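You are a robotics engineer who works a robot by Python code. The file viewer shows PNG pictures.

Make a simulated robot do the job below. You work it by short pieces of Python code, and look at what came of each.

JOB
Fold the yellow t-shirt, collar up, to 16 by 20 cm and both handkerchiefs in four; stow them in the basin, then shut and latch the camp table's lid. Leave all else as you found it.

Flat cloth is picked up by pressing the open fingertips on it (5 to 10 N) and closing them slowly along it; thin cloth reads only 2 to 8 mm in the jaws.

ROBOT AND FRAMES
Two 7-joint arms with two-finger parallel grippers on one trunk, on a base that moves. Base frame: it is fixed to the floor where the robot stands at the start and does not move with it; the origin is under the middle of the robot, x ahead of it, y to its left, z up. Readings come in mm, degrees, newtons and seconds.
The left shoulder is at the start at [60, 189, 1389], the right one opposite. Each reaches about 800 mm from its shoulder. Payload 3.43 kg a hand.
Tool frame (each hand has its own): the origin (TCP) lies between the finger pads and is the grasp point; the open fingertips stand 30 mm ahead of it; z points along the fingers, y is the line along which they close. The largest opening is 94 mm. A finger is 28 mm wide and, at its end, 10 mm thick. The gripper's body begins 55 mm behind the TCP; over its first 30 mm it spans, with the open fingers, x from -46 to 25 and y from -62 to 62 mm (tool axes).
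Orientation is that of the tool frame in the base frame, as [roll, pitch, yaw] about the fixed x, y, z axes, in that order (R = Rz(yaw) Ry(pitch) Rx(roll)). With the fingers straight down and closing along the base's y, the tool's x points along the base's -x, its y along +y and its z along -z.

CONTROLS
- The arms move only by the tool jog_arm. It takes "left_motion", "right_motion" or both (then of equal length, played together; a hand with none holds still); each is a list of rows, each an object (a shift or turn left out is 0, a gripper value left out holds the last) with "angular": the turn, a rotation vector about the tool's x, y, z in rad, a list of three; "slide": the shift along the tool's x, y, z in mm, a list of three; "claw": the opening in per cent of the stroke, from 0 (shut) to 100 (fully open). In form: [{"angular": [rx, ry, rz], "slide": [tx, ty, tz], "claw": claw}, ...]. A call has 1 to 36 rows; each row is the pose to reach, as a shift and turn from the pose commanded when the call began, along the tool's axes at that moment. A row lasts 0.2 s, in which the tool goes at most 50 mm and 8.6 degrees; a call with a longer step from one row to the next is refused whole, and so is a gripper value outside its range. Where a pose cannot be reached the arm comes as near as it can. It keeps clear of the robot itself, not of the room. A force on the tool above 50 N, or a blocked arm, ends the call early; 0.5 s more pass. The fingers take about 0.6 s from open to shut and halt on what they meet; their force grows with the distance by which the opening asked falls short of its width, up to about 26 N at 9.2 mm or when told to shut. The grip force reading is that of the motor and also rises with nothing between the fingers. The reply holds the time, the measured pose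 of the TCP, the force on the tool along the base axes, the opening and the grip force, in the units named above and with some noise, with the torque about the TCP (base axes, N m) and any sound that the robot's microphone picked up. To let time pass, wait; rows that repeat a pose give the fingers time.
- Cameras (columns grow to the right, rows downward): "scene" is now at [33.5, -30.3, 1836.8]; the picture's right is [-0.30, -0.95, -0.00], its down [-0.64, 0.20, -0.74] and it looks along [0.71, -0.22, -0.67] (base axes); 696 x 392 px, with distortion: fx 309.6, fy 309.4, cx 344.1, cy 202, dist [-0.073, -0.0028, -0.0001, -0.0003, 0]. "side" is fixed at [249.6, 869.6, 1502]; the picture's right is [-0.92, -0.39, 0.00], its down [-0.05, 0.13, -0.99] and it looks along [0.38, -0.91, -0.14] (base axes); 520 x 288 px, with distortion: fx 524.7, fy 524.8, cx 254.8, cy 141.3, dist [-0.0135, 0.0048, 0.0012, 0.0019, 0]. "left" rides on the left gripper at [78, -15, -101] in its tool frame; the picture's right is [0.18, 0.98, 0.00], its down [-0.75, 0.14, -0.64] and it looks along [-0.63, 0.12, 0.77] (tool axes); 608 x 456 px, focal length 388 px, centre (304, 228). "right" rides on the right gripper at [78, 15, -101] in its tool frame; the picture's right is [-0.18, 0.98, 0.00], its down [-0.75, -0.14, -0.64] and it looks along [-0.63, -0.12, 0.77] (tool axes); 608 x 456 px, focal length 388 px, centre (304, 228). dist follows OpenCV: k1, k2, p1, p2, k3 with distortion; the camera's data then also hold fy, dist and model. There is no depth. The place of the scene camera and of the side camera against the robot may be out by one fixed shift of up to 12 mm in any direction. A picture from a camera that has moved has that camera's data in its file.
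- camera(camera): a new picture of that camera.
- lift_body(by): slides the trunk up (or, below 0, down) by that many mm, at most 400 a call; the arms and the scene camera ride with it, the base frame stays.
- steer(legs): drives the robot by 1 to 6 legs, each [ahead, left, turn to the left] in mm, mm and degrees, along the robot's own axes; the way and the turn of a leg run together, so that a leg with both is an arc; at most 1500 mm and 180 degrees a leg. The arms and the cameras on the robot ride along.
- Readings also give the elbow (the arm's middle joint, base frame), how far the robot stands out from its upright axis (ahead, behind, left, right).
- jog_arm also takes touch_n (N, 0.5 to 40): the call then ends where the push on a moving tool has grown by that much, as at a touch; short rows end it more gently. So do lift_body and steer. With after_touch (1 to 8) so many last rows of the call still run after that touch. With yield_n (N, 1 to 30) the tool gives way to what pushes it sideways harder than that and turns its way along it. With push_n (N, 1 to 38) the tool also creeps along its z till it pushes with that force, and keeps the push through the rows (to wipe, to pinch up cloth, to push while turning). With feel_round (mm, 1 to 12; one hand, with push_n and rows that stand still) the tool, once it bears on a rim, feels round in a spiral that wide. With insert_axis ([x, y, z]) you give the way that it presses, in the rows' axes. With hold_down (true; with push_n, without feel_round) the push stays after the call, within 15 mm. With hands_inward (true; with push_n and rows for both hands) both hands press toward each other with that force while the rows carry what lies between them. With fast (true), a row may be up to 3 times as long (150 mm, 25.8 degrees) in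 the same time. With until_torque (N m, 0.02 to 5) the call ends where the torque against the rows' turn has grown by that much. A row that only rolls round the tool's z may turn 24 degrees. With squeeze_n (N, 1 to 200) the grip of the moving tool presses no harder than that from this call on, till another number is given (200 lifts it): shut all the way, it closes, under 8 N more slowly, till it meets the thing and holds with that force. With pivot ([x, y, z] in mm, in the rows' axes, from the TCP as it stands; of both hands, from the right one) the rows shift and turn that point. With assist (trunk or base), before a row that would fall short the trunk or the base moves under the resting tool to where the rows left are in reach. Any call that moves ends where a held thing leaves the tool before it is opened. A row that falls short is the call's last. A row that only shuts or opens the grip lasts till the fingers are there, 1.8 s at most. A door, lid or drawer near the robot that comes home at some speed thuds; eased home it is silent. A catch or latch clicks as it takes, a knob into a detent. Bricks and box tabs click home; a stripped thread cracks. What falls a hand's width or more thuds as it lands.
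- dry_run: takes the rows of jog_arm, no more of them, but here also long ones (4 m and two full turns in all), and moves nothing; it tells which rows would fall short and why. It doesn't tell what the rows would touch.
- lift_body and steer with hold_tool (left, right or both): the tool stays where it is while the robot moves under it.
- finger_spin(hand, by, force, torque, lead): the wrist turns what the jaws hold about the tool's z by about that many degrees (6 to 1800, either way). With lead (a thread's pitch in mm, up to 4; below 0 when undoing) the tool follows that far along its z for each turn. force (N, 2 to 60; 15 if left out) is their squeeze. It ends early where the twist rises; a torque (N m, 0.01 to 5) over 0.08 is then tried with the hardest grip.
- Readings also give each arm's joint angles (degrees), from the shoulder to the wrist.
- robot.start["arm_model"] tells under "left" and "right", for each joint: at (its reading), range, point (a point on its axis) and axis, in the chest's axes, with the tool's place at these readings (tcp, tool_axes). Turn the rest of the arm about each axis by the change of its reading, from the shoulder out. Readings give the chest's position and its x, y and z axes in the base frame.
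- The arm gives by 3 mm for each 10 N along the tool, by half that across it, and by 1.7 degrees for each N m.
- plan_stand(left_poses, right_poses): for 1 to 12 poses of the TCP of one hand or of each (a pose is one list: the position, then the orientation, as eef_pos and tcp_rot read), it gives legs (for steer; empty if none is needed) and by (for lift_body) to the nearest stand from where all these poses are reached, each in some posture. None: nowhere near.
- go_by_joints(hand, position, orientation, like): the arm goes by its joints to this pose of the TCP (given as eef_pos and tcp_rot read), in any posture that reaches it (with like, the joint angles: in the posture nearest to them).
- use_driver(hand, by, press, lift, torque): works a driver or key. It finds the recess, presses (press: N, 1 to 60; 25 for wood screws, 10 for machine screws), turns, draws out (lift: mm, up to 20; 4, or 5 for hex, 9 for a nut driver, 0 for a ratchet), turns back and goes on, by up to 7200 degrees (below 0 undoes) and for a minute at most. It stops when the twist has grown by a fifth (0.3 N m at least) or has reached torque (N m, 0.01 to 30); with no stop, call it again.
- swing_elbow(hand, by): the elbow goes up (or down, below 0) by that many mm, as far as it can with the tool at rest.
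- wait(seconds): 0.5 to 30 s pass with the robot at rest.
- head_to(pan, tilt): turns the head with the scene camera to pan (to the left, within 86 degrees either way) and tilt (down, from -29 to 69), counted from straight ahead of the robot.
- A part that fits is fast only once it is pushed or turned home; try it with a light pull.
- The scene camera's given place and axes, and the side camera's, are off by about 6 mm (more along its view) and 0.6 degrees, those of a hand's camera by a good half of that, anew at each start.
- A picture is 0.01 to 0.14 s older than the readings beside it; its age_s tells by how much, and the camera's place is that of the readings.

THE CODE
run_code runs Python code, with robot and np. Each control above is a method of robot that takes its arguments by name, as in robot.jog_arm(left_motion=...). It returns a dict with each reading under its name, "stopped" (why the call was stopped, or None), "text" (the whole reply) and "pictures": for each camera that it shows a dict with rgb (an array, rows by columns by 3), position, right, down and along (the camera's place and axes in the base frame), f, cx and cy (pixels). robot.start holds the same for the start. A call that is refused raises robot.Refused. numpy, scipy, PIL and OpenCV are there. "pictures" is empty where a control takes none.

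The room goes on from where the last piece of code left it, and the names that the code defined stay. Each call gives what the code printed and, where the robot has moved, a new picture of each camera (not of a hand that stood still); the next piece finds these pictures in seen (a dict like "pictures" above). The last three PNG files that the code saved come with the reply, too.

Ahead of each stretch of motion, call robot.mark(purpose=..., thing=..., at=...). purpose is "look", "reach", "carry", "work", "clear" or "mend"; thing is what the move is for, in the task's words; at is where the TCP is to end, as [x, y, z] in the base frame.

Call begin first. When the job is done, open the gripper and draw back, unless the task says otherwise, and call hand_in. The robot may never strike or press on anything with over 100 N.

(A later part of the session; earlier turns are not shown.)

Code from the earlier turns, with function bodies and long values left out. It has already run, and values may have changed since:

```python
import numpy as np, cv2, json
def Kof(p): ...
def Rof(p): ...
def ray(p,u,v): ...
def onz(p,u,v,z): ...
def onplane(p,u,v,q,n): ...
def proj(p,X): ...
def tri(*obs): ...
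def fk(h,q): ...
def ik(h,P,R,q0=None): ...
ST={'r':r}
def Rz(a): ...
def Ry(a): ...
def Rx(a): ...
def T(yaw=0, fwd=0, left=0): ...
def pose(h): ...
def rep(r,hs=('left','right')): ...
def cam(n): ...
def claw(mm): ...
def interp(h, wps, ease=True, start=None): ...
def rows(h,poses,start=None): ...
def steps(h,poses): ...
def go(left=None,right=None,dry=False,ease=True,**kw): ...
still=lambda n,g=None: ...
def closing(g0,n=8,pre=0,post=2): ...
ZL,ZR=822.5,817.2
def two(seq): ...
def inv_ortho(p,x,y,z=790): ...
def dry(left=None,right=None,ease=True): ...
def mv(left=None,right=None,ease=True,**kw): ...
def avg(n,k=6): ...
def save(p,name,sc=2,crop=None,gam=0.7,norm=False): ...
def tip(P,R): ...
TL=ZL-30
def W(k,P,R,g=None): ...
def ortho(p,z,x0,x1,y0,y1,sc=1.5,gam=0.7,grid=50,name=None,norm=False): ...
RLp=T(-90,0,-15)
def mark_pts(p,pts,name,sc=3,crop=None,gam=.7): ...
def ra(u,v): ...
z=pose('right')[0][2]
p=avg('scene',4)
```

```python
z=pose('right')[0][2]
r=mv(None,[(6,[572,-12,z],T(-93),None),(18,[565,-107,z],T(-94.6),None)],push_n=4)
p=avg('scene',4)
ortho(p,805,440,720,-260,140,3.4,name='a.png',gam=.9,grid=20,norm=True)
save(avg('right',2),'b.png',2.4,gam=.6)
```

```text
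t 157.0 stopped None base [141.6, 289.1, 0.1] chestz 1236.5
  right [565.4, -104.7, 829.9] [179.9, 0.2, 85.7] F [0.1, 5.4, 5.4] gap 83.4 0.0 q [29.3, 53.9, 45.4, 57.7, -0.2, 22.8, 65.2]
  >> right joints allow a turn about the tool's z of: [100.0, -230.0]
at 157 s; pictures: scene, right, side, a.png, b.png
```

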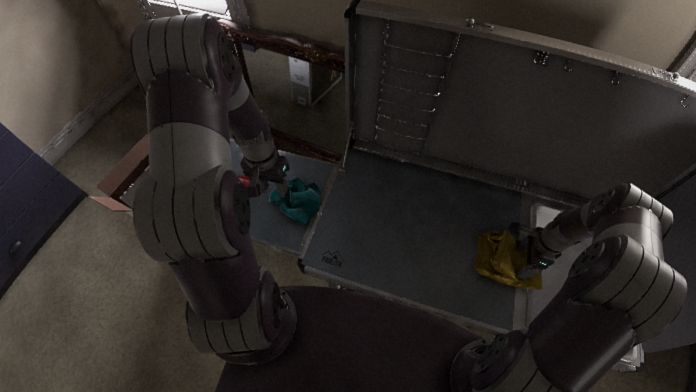

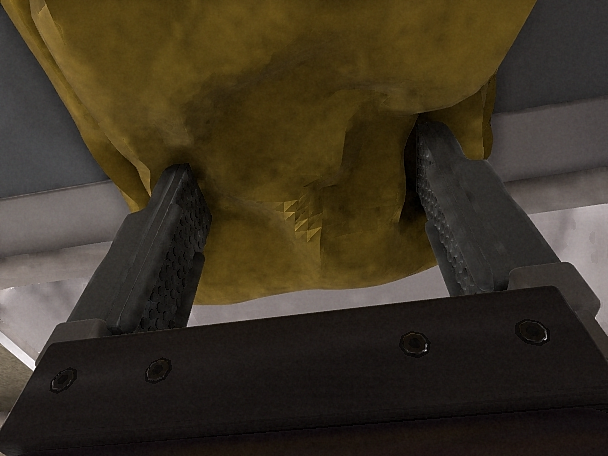

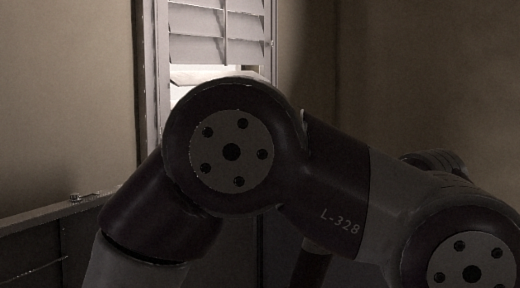

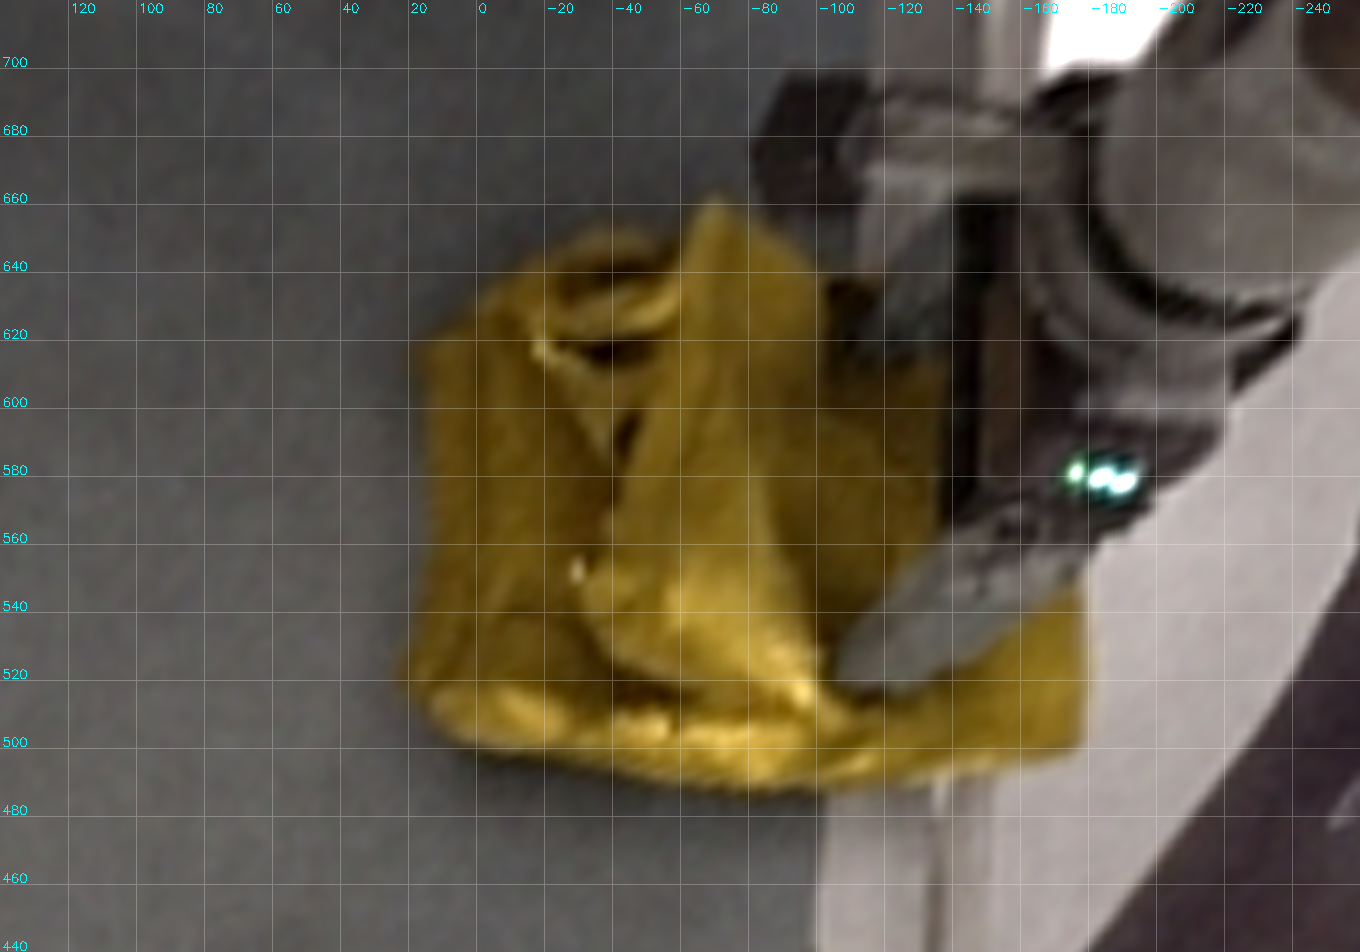

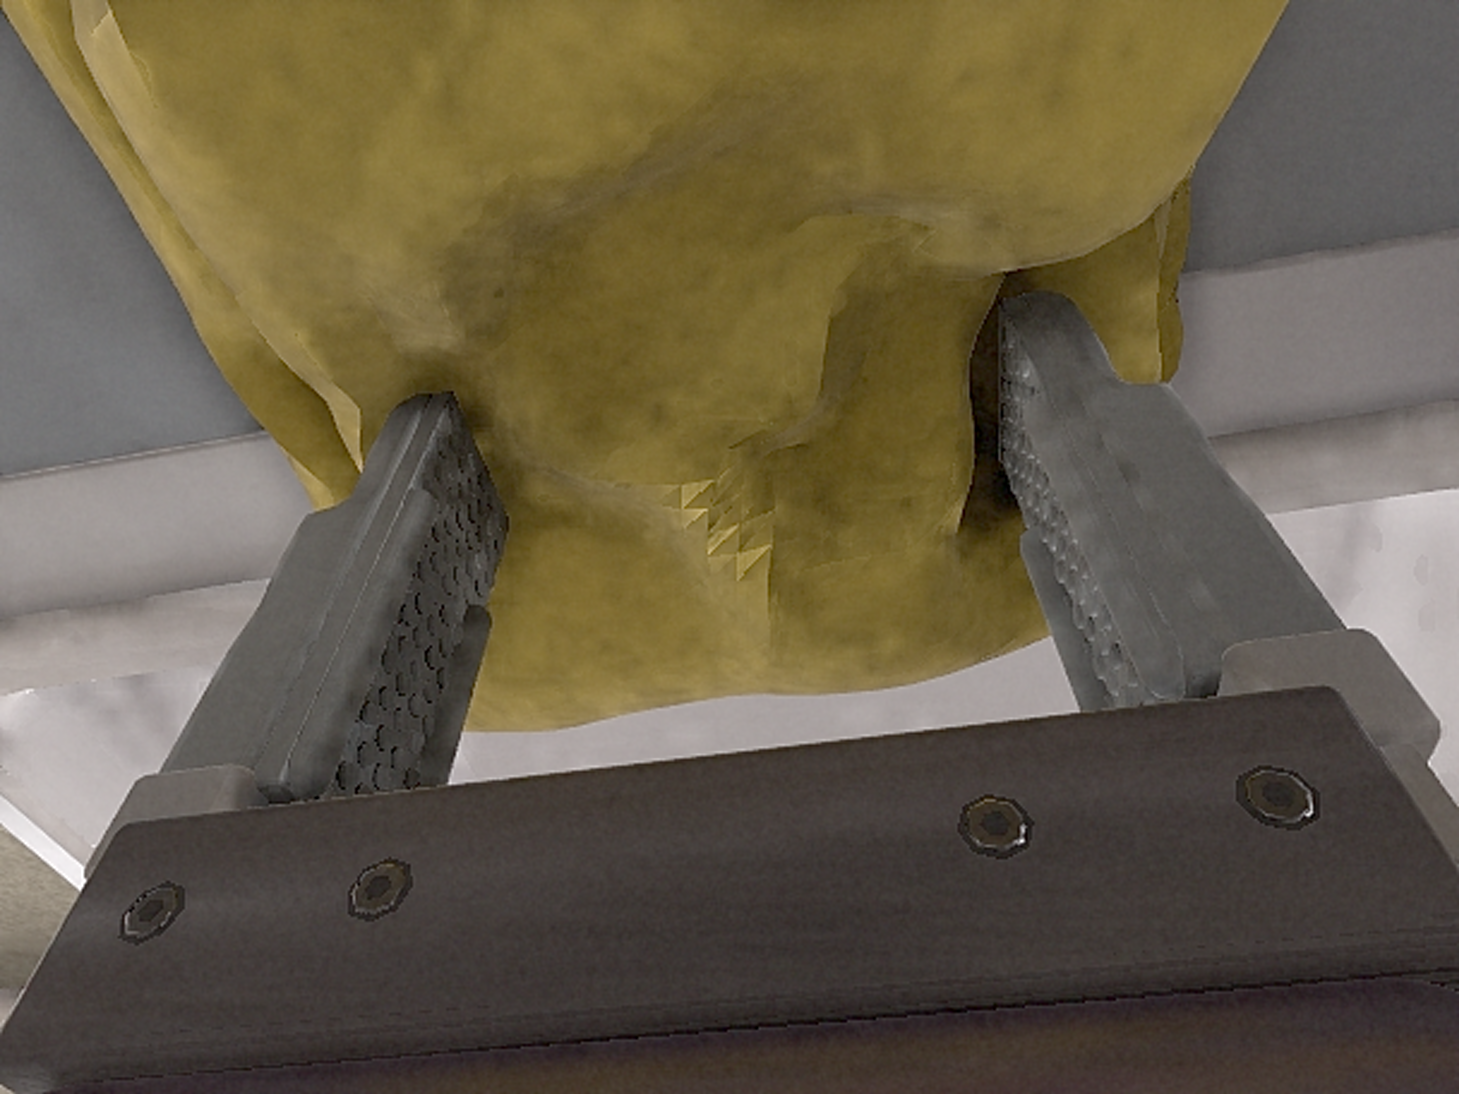

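```python
def TT(yaw,fwd=0,left=0,tab=-4.6): return Rz(tab)@T(yaw,fwd,left)
def chk(h,seq,base,cz,q0=None):
    q=np.array(ST['r'][h+'_joint angles'] if q0 is None else q0);out=[]
    for P,R in seq:
        q,e,a=ik(h,np.array(P)-[base[0],base[1],cz],R,q);out.append((round(e),round(a),round(q[5]),round(q[4]),round(q[6])))
    return out
seq=[(tip([565,-150,806],TT(0,f,l)),TT(0,f,l)) for f,l in((0,45),(8,45),(15,45))]
seq2=[(tip([730,-300,860],TT(90,18)),TT(90,18)),(tip([570,-288,680],TT(90,50)),TT(90,50))]
for by in (100,0,-60):
    for cz in (1180,1240,1320):
        print(by,cz,chk('right',seq,(142,by),cz,[20,50,45,60,50,40,-60]),chk('right',seq2,(142,by),cz,[20,50,45,60,0,10,-90]))
```

```text
100 1180 [(0, 0, 55, 49, -71), (0, 0, 51, 61, -83), (0, 0, 49, 72, -94)] [(0, 0, 28, 13, -120), (0, 0, -54, -38, -94)]
100 1240 [(0, 0, 55, 49, -71), (0, 0, 51, 61, -83), (0, 0, 49, 72, -94)] [(0, 0, 25, 14, -122), (0, 0, -52, -39, -92)]
100 1320 [(0, 0, 55, 49, -71), (0, 0, 50, 62, -85), (0, 0, 48, 74, -98)] [(0, 0, 24, 15, -122), (0, 0, -46, -43, -86)]
0 1180 [(0, 0, 51, 62, -71), (0, 0, 48, 74, -82), (0, 0, 47, 86, -93)] [(0, 0, 21, 7, -105), (0, 0, -60, -17, -94)]
0 1240 [(0, 0, 50, 63, -72), (0, 0, 47, 75, -84), (0, 0, 47, 87, -95)] [(0, 0, 17, 9, -107), (0, 0, -58, -18, -93)]
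0 1320 [(0, 0, 51, 62, -71), (0, 0, 47, 75, -84), (0, 0, 47, 87, -95)] [(0, 0, 15, 10, -108), (0, 0, -52, -19, -91)]
-60 1180 [(0, 0, 48, 71, -72), (0, 0, 46, 85, -84), (0, 0, 46, 98, -95)] [(0, 0, 18, 1, -92), (0, 0, -63, -3, -91)]
-60 1240 [(0, 0, 48, 72, -74), (0, 0, 45, 86, -86), (0, 0, 46, 99, -97)] [(0, 0, 15, 2, -93), (0, 0, -61, -3, -91)]
-60 1320 [(0, 0, 48, 72, -73), (0, 0, 46, 86, -86), (0, 0, 46, 99, -97)] [(0, 0, 12, 2, -93), (0, 0, -54, -3, -90)]
at 157 s; pictures: none, as the robot has not moved
```

```python
robot.mark(purpose="reach",thing="yellow t-shirt, overhanging fold",at=[565,-171,827])
r=mv(None,[(4,[565,-105,870],T(-94.6),None),(13,[565,-150,930],T(-40,0,10),66)])
rep(robot.steer(legs=[[0,-230,0]],hold_tool='right'))
RC=TT(0,0,46)
Pc=np.array([566,-150,806.])
r=mv(None,[W(8,Pc-55*RC[:,2]+[0,0,22],TT(-5,0,42),66),W(12,Pc-38*RC[:,2],RC,66)])
save(avg('right',2),'a.png',2.4,gam=.7)
p=avg('scene',4)
ortho(p,805,440,720,-260,140,3.4,name='b.png',gam=.9,grid=20,norm=True)
```

```text
right step too long (np.float64(13.3), np.float64(9.2))
Traceback (most recent call last):
  File "code45", line 3, in <module>
    r=mv(None,[(4,[565,-105,870],T(-94.6),None),(13,[565,-150,930],T(-40,0,10),66)])
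  File "code19", line 12, in mv
    if not dry(left,right,ease): raise RuntimeError('dry run failed')
                                 ^^^^^^^^^^^^^^^^^^^^^^^^^^^^^^^^^^^^
RuntimeError: dry run failed
at 157 s; pictures: scene, side
```

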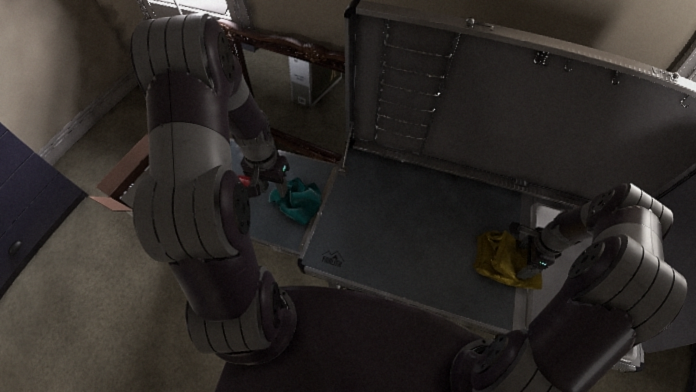

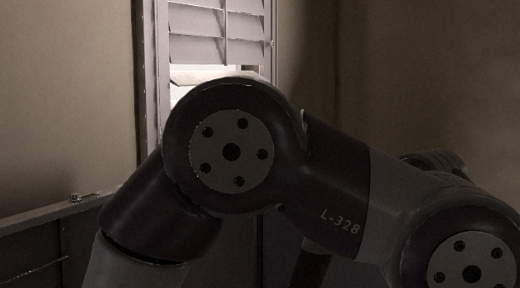

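```python
def stretch(w,f):
    if w is None: return None
    out=[];last=0
    for k,P,R,g in w:
        k2=max(int(round(k*f)),last+1);out.append((k2,P,R,g));last=k2
    return out
def mv(left=None,right=None,ease=True,**kw):
    f=1.0
    while True:
        l,r_=stretch(left,f),stretch(right,f)
        st=[steps(h,interp(h,w,ease)) for h,w in(('left',l),('right',r_)) if w is not None]
        if all(a<49 and b<8.4 for a,b in st): break
        f*=1.05
    if l is not None and r_ is not None and l[-1][0]!=r_[-1][0]:
        n=max(l[-1][0],r_[-1][0]);l[-1]=(n,)+l[-1][1:];r_[-1]=(n,)+r_[-1][1:]
    if max(w[-1][0] for w in (l,r_) if w is not None)>36: raise RuntimeError('too many rows')
    if not dry(l,r_,ease): raise RuntimeError('dry run failed')
    return go(l,r_,ease=ease,**kw)
r=mv(None,[(4,[565,-105,870],T(-94.6),None),(14,[565,-150,915],T(-40,0,10),66)])
rep(robot.steer(legs=[[0,-230,0]],hold_tool='right'))
RC=TT(0,0,46)
Pc=np.array([566,-150,806.])
r=mv(None,[W(8,Pc-55*RC[:,2]+[0,0,22],TT(-5,0,42),66),W(12,Pc-38*RC[:,2],RC,66)])
save(avg('right',2),'a.png',2.4,gam=.7)
p=avg('scene',4)
ortho(p,805,440,720,-260,140,3.4,name='b.png',gam=.9,grid=20,norm=True)
```

```text
t 160.3 stopped None base [141.6, 289.1, 0.1] chestz 1236.7
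  right [564.5, -153.2, 913.1] [172.5, -6.4, 139.9] F [0.2, -0.5, 0.0] gap 65.7 0.0 q [38.4, 47.3, 40.4, 56.7, 11.6, 42.3, -6.9]
  >> right joints allow a turn about the tool's z of: [180.0, -160.0]
t 165.4 stopped None base [139.0, 54.5, 0.3] chestz 1236.7
  left [520.2, 369.2, 1008.7] [179.9, 0.2, -180.0] F [0.0, 0.6, 0.4] gap 40.3 0.2 q [21.1, 25.3, 25.0, 109.0, 0.2, 20.4, -21.4]
  right [565.2, -152.9, 913.2] [172.5, -6.4, 140.0] F [-0.1, -0.4, -0.1] gap 65.7 0.0 q [8.9, 30.2, 53.1, 76.6, 25.0, 23.6, 8.3]
t 168.3 stopped None base [139.0, 54.7, 0.3] chestz 1237.3
  right [561.7, -199.2, 853.2] [134.0, 0.1, 175.3] F [0.3, -0.6, 0.2] gap 65.7 0.0 q [31.8, 66.2, 31.4, 65.9, 51.6, 55.0, -72.3]
  >> right joints allow a turn about the tool's z of: [240.0, -100.0]
at 168 s; pictures: scene, right, left, side, a.png, b.png
```

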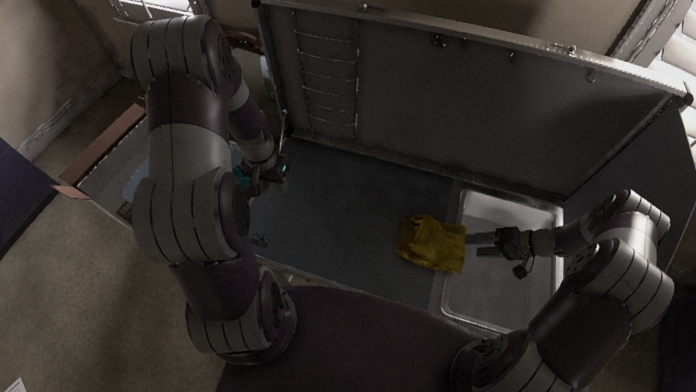

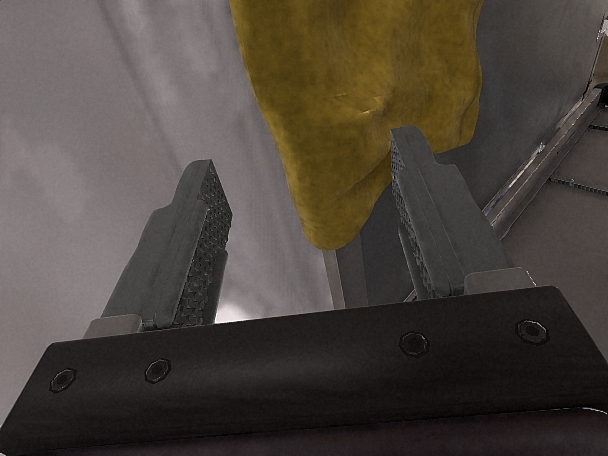

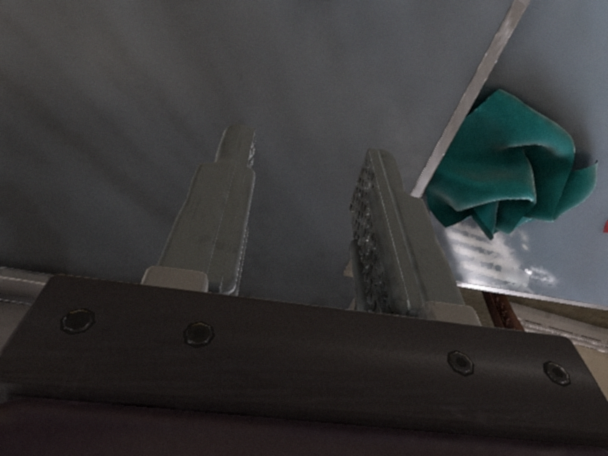

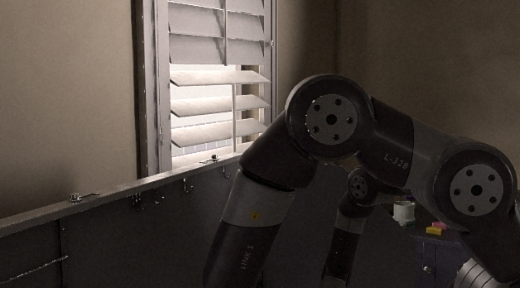

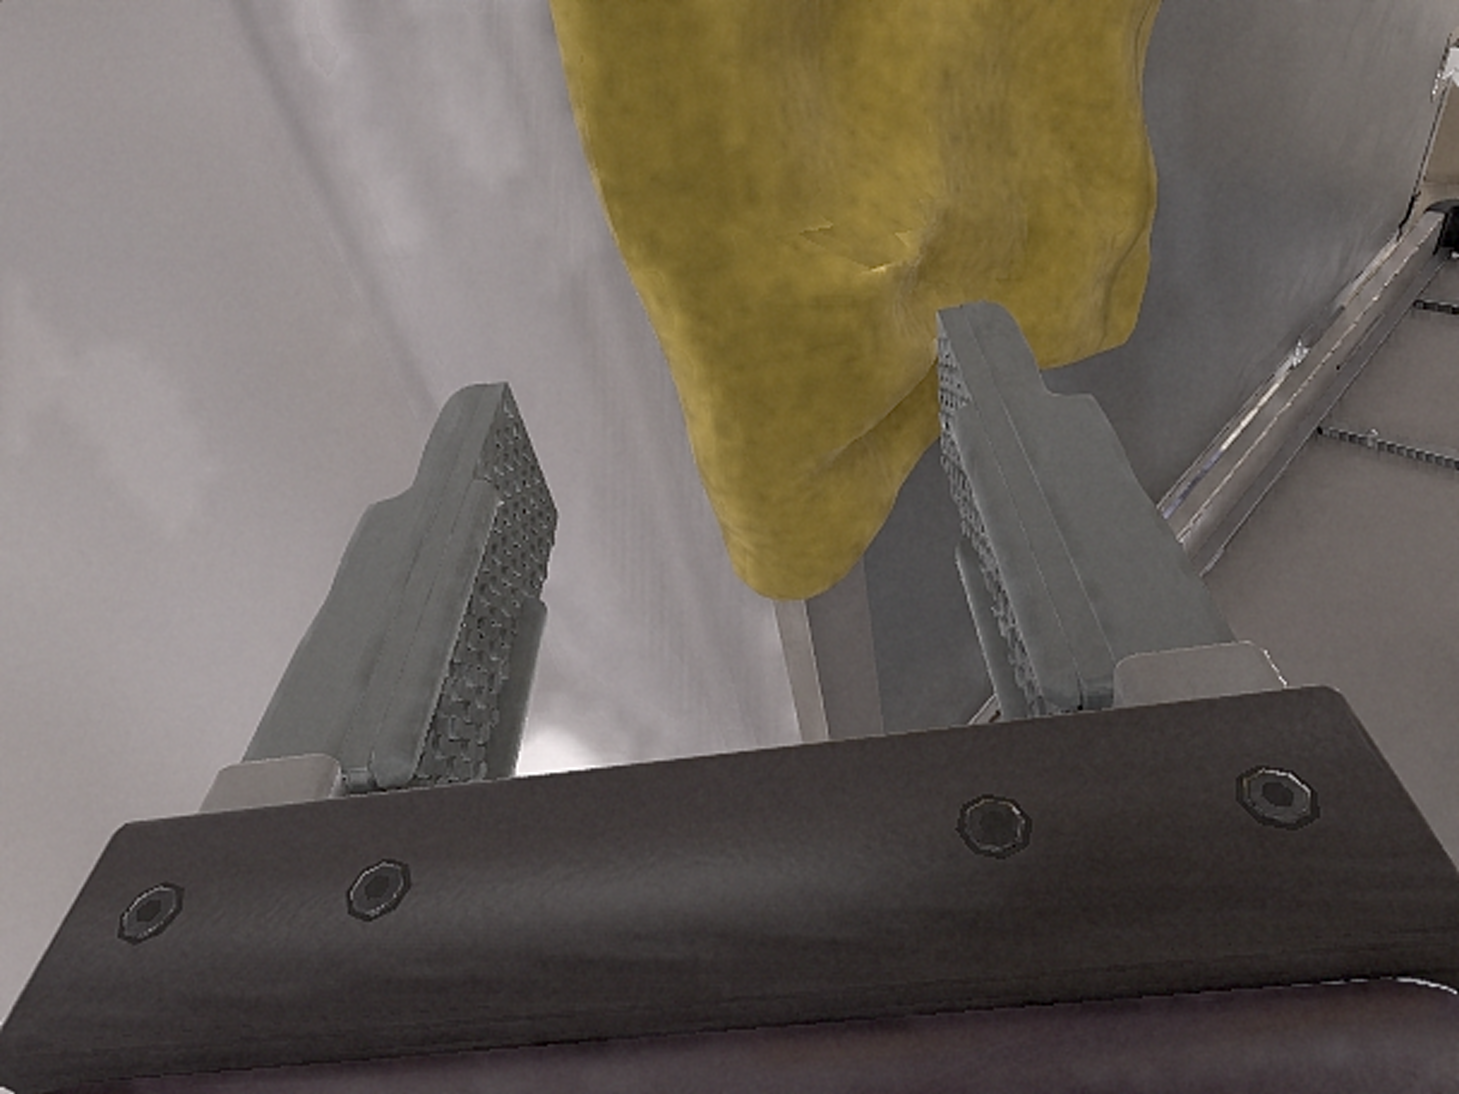

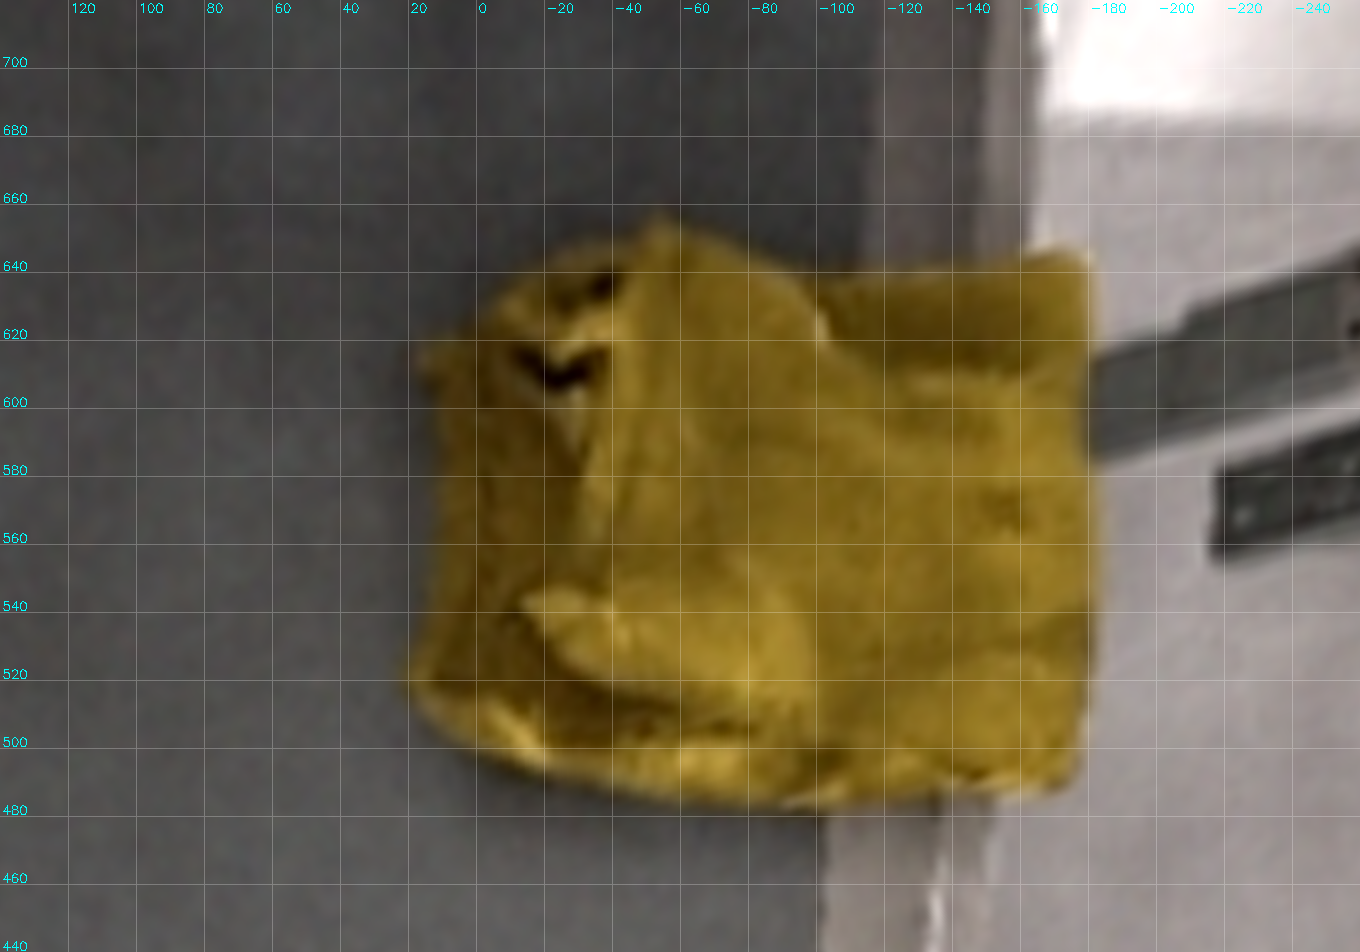

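```python
p=cam('right');print([onz(p,655/2.4,330/2.4,z) for z in(795,800,805)])
r=mv(None,[W(5,Pc+[0,2,-2],RC,66)],touch_n=5)
save(avg('right',2),'a.png',2.4,gam=.7)
r=rep(robot.jog_arm(right_motion=[{'slide':[0,0,0],'claw':claw(g)} for g in(48,32,16,0)],squeeze_n=14),['right'])
save(avg('right',2),'b.png',2.4,gam=.7)
p=avg('scene',4)
ortho(p,805,440,720,-260,140,3.4,name='c.png',gam=.9,grid=20,norm=True)
```

```text
[array([ 567.9, -161.6,  795. ]), array([ 564.7, -165. ,  800. ]), array([ 561.5, -168.4,  805. ])]
t 171.1 stopped None base [139.0, 54.7, 0.3] chestz 1237.4
  right [564.1, -169.6, 825.2] [134.0, 0.0, 175.3] F [0.2, -0.4, 0.0] gap 65.7 0.1 q [28.0, 70.2, 32.7, 63.2, 56.2, 52.8, -73.9]
  >> right joints allow a turn about the tool's z of: [250.0, -100.0]
t 174.3 stopped None base [139.0, 54.7, 0.3] chestz 1237.4
  right [564.2, -170.1, 825.1] [133.8, -0.2, 175.5] F [-0.2, 0.0, 1.7] gap 8.7 13.6 q [28.0, 70.5, 32.4, 62.8, 55.8, 53.1, -73.5]
  >> right joints allow a turn about the tool's z of: [250.0, -100.0]
at 174 s; pictures: scene, right, side, a.png, b.png, c.png
```

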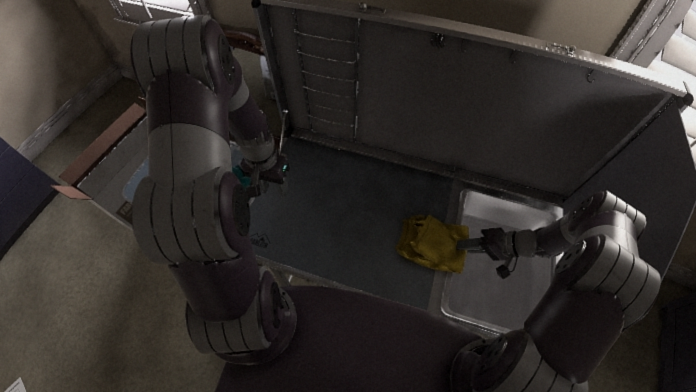

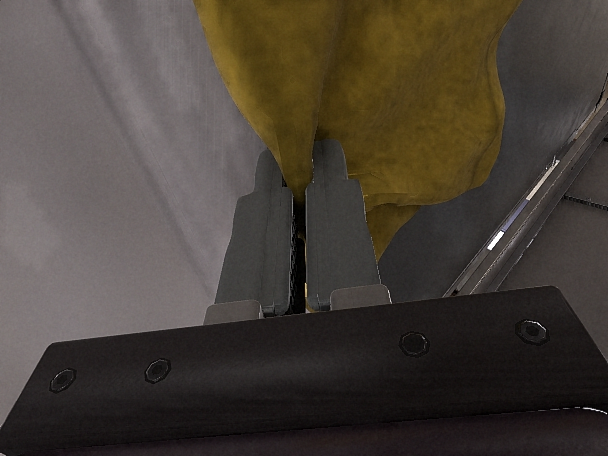

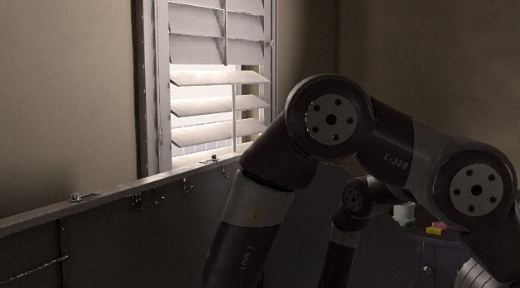

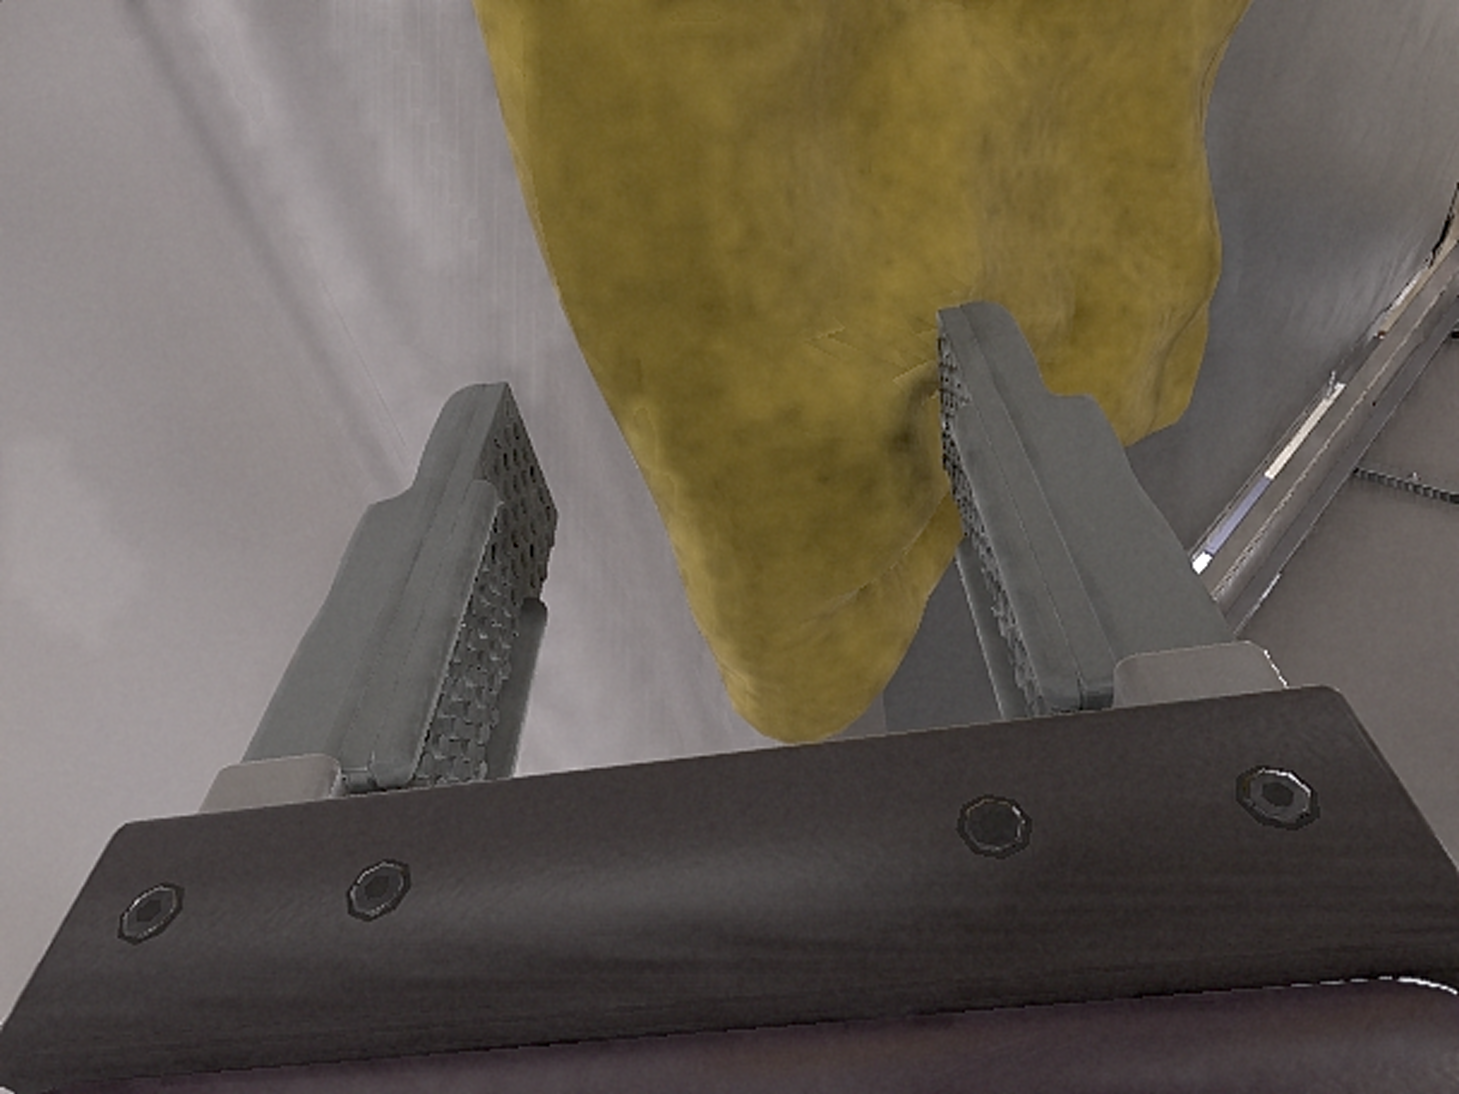

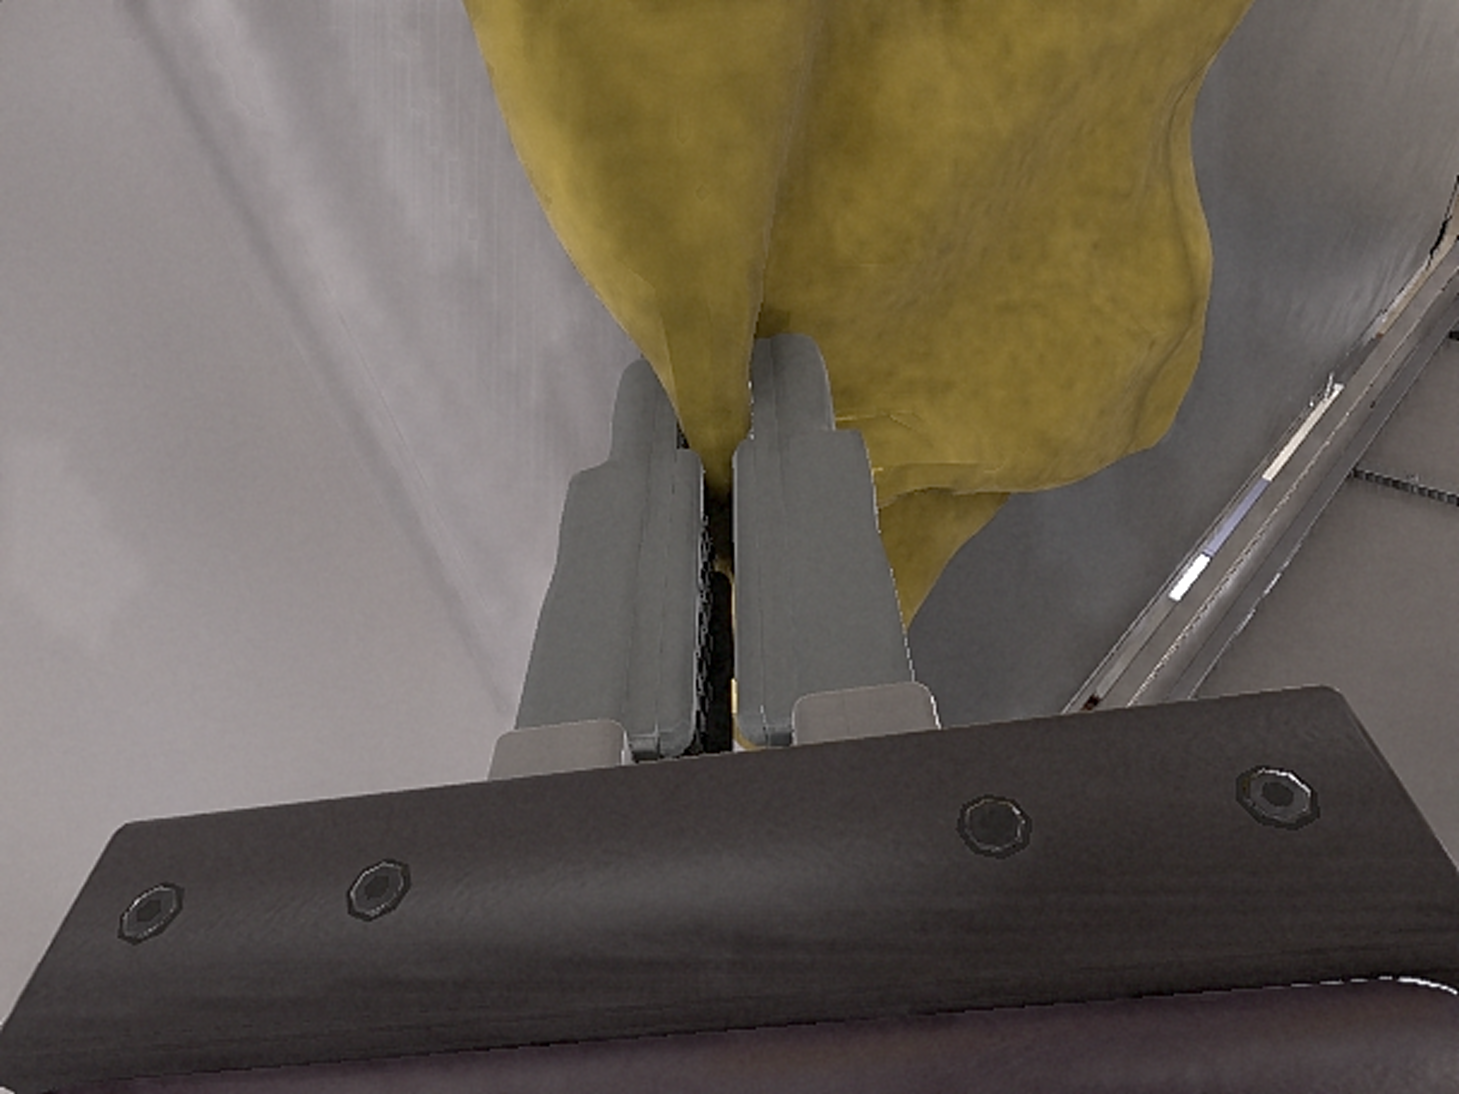

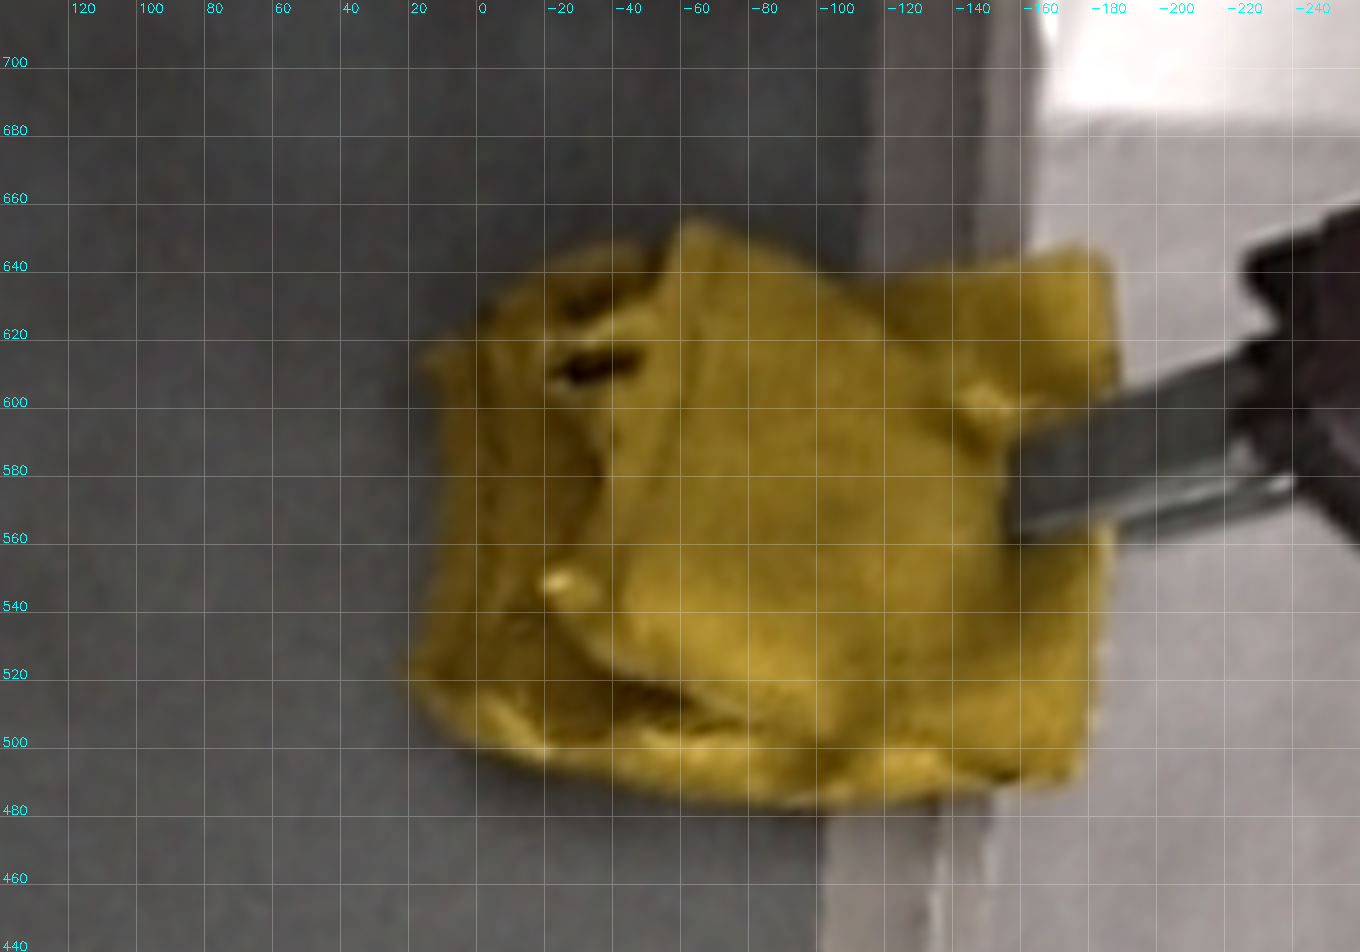

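```python
robot.mark(purpose="carry",thing="yellow t-shirt into the basin, collar up",at=[540,-286,710])
r=mv(None,[W(6,[567,-125,885],TT(0,0,32),0),W(13,[572,-85,985],TT(5,0,6),0),W(21,[620,-190,1005],TT(50,5,0),0),W(30,[700,-295,960],TT(90,10,0),0),W(35,[730,-301,880],TT(90,12,0),0)])
save(avg('right',2),'a.png',2.4,gam=.7)
p=avg('scene',4);save(p,'b.png',7,crop=(430,130,620,320),gam=.8,norm=True)
```

```text
t 181.7 stopped None base [139.0, 54.7, 0.3] chestz 1237.4
  right [723.3, -300.1, 909.3] [-168.1, -0.4, -94.7] F [-0.3, -0.3, -0.6] gap 7.1 18.0 q [19.0, 66.5, 11.7, 62.8, 5.6, 27.4, -108.9]
  >> right joints allow a turn about the tool's z of: [280.0, -60.0]
at 183 s; pictures: scene, right, side, a.png, b.png
```

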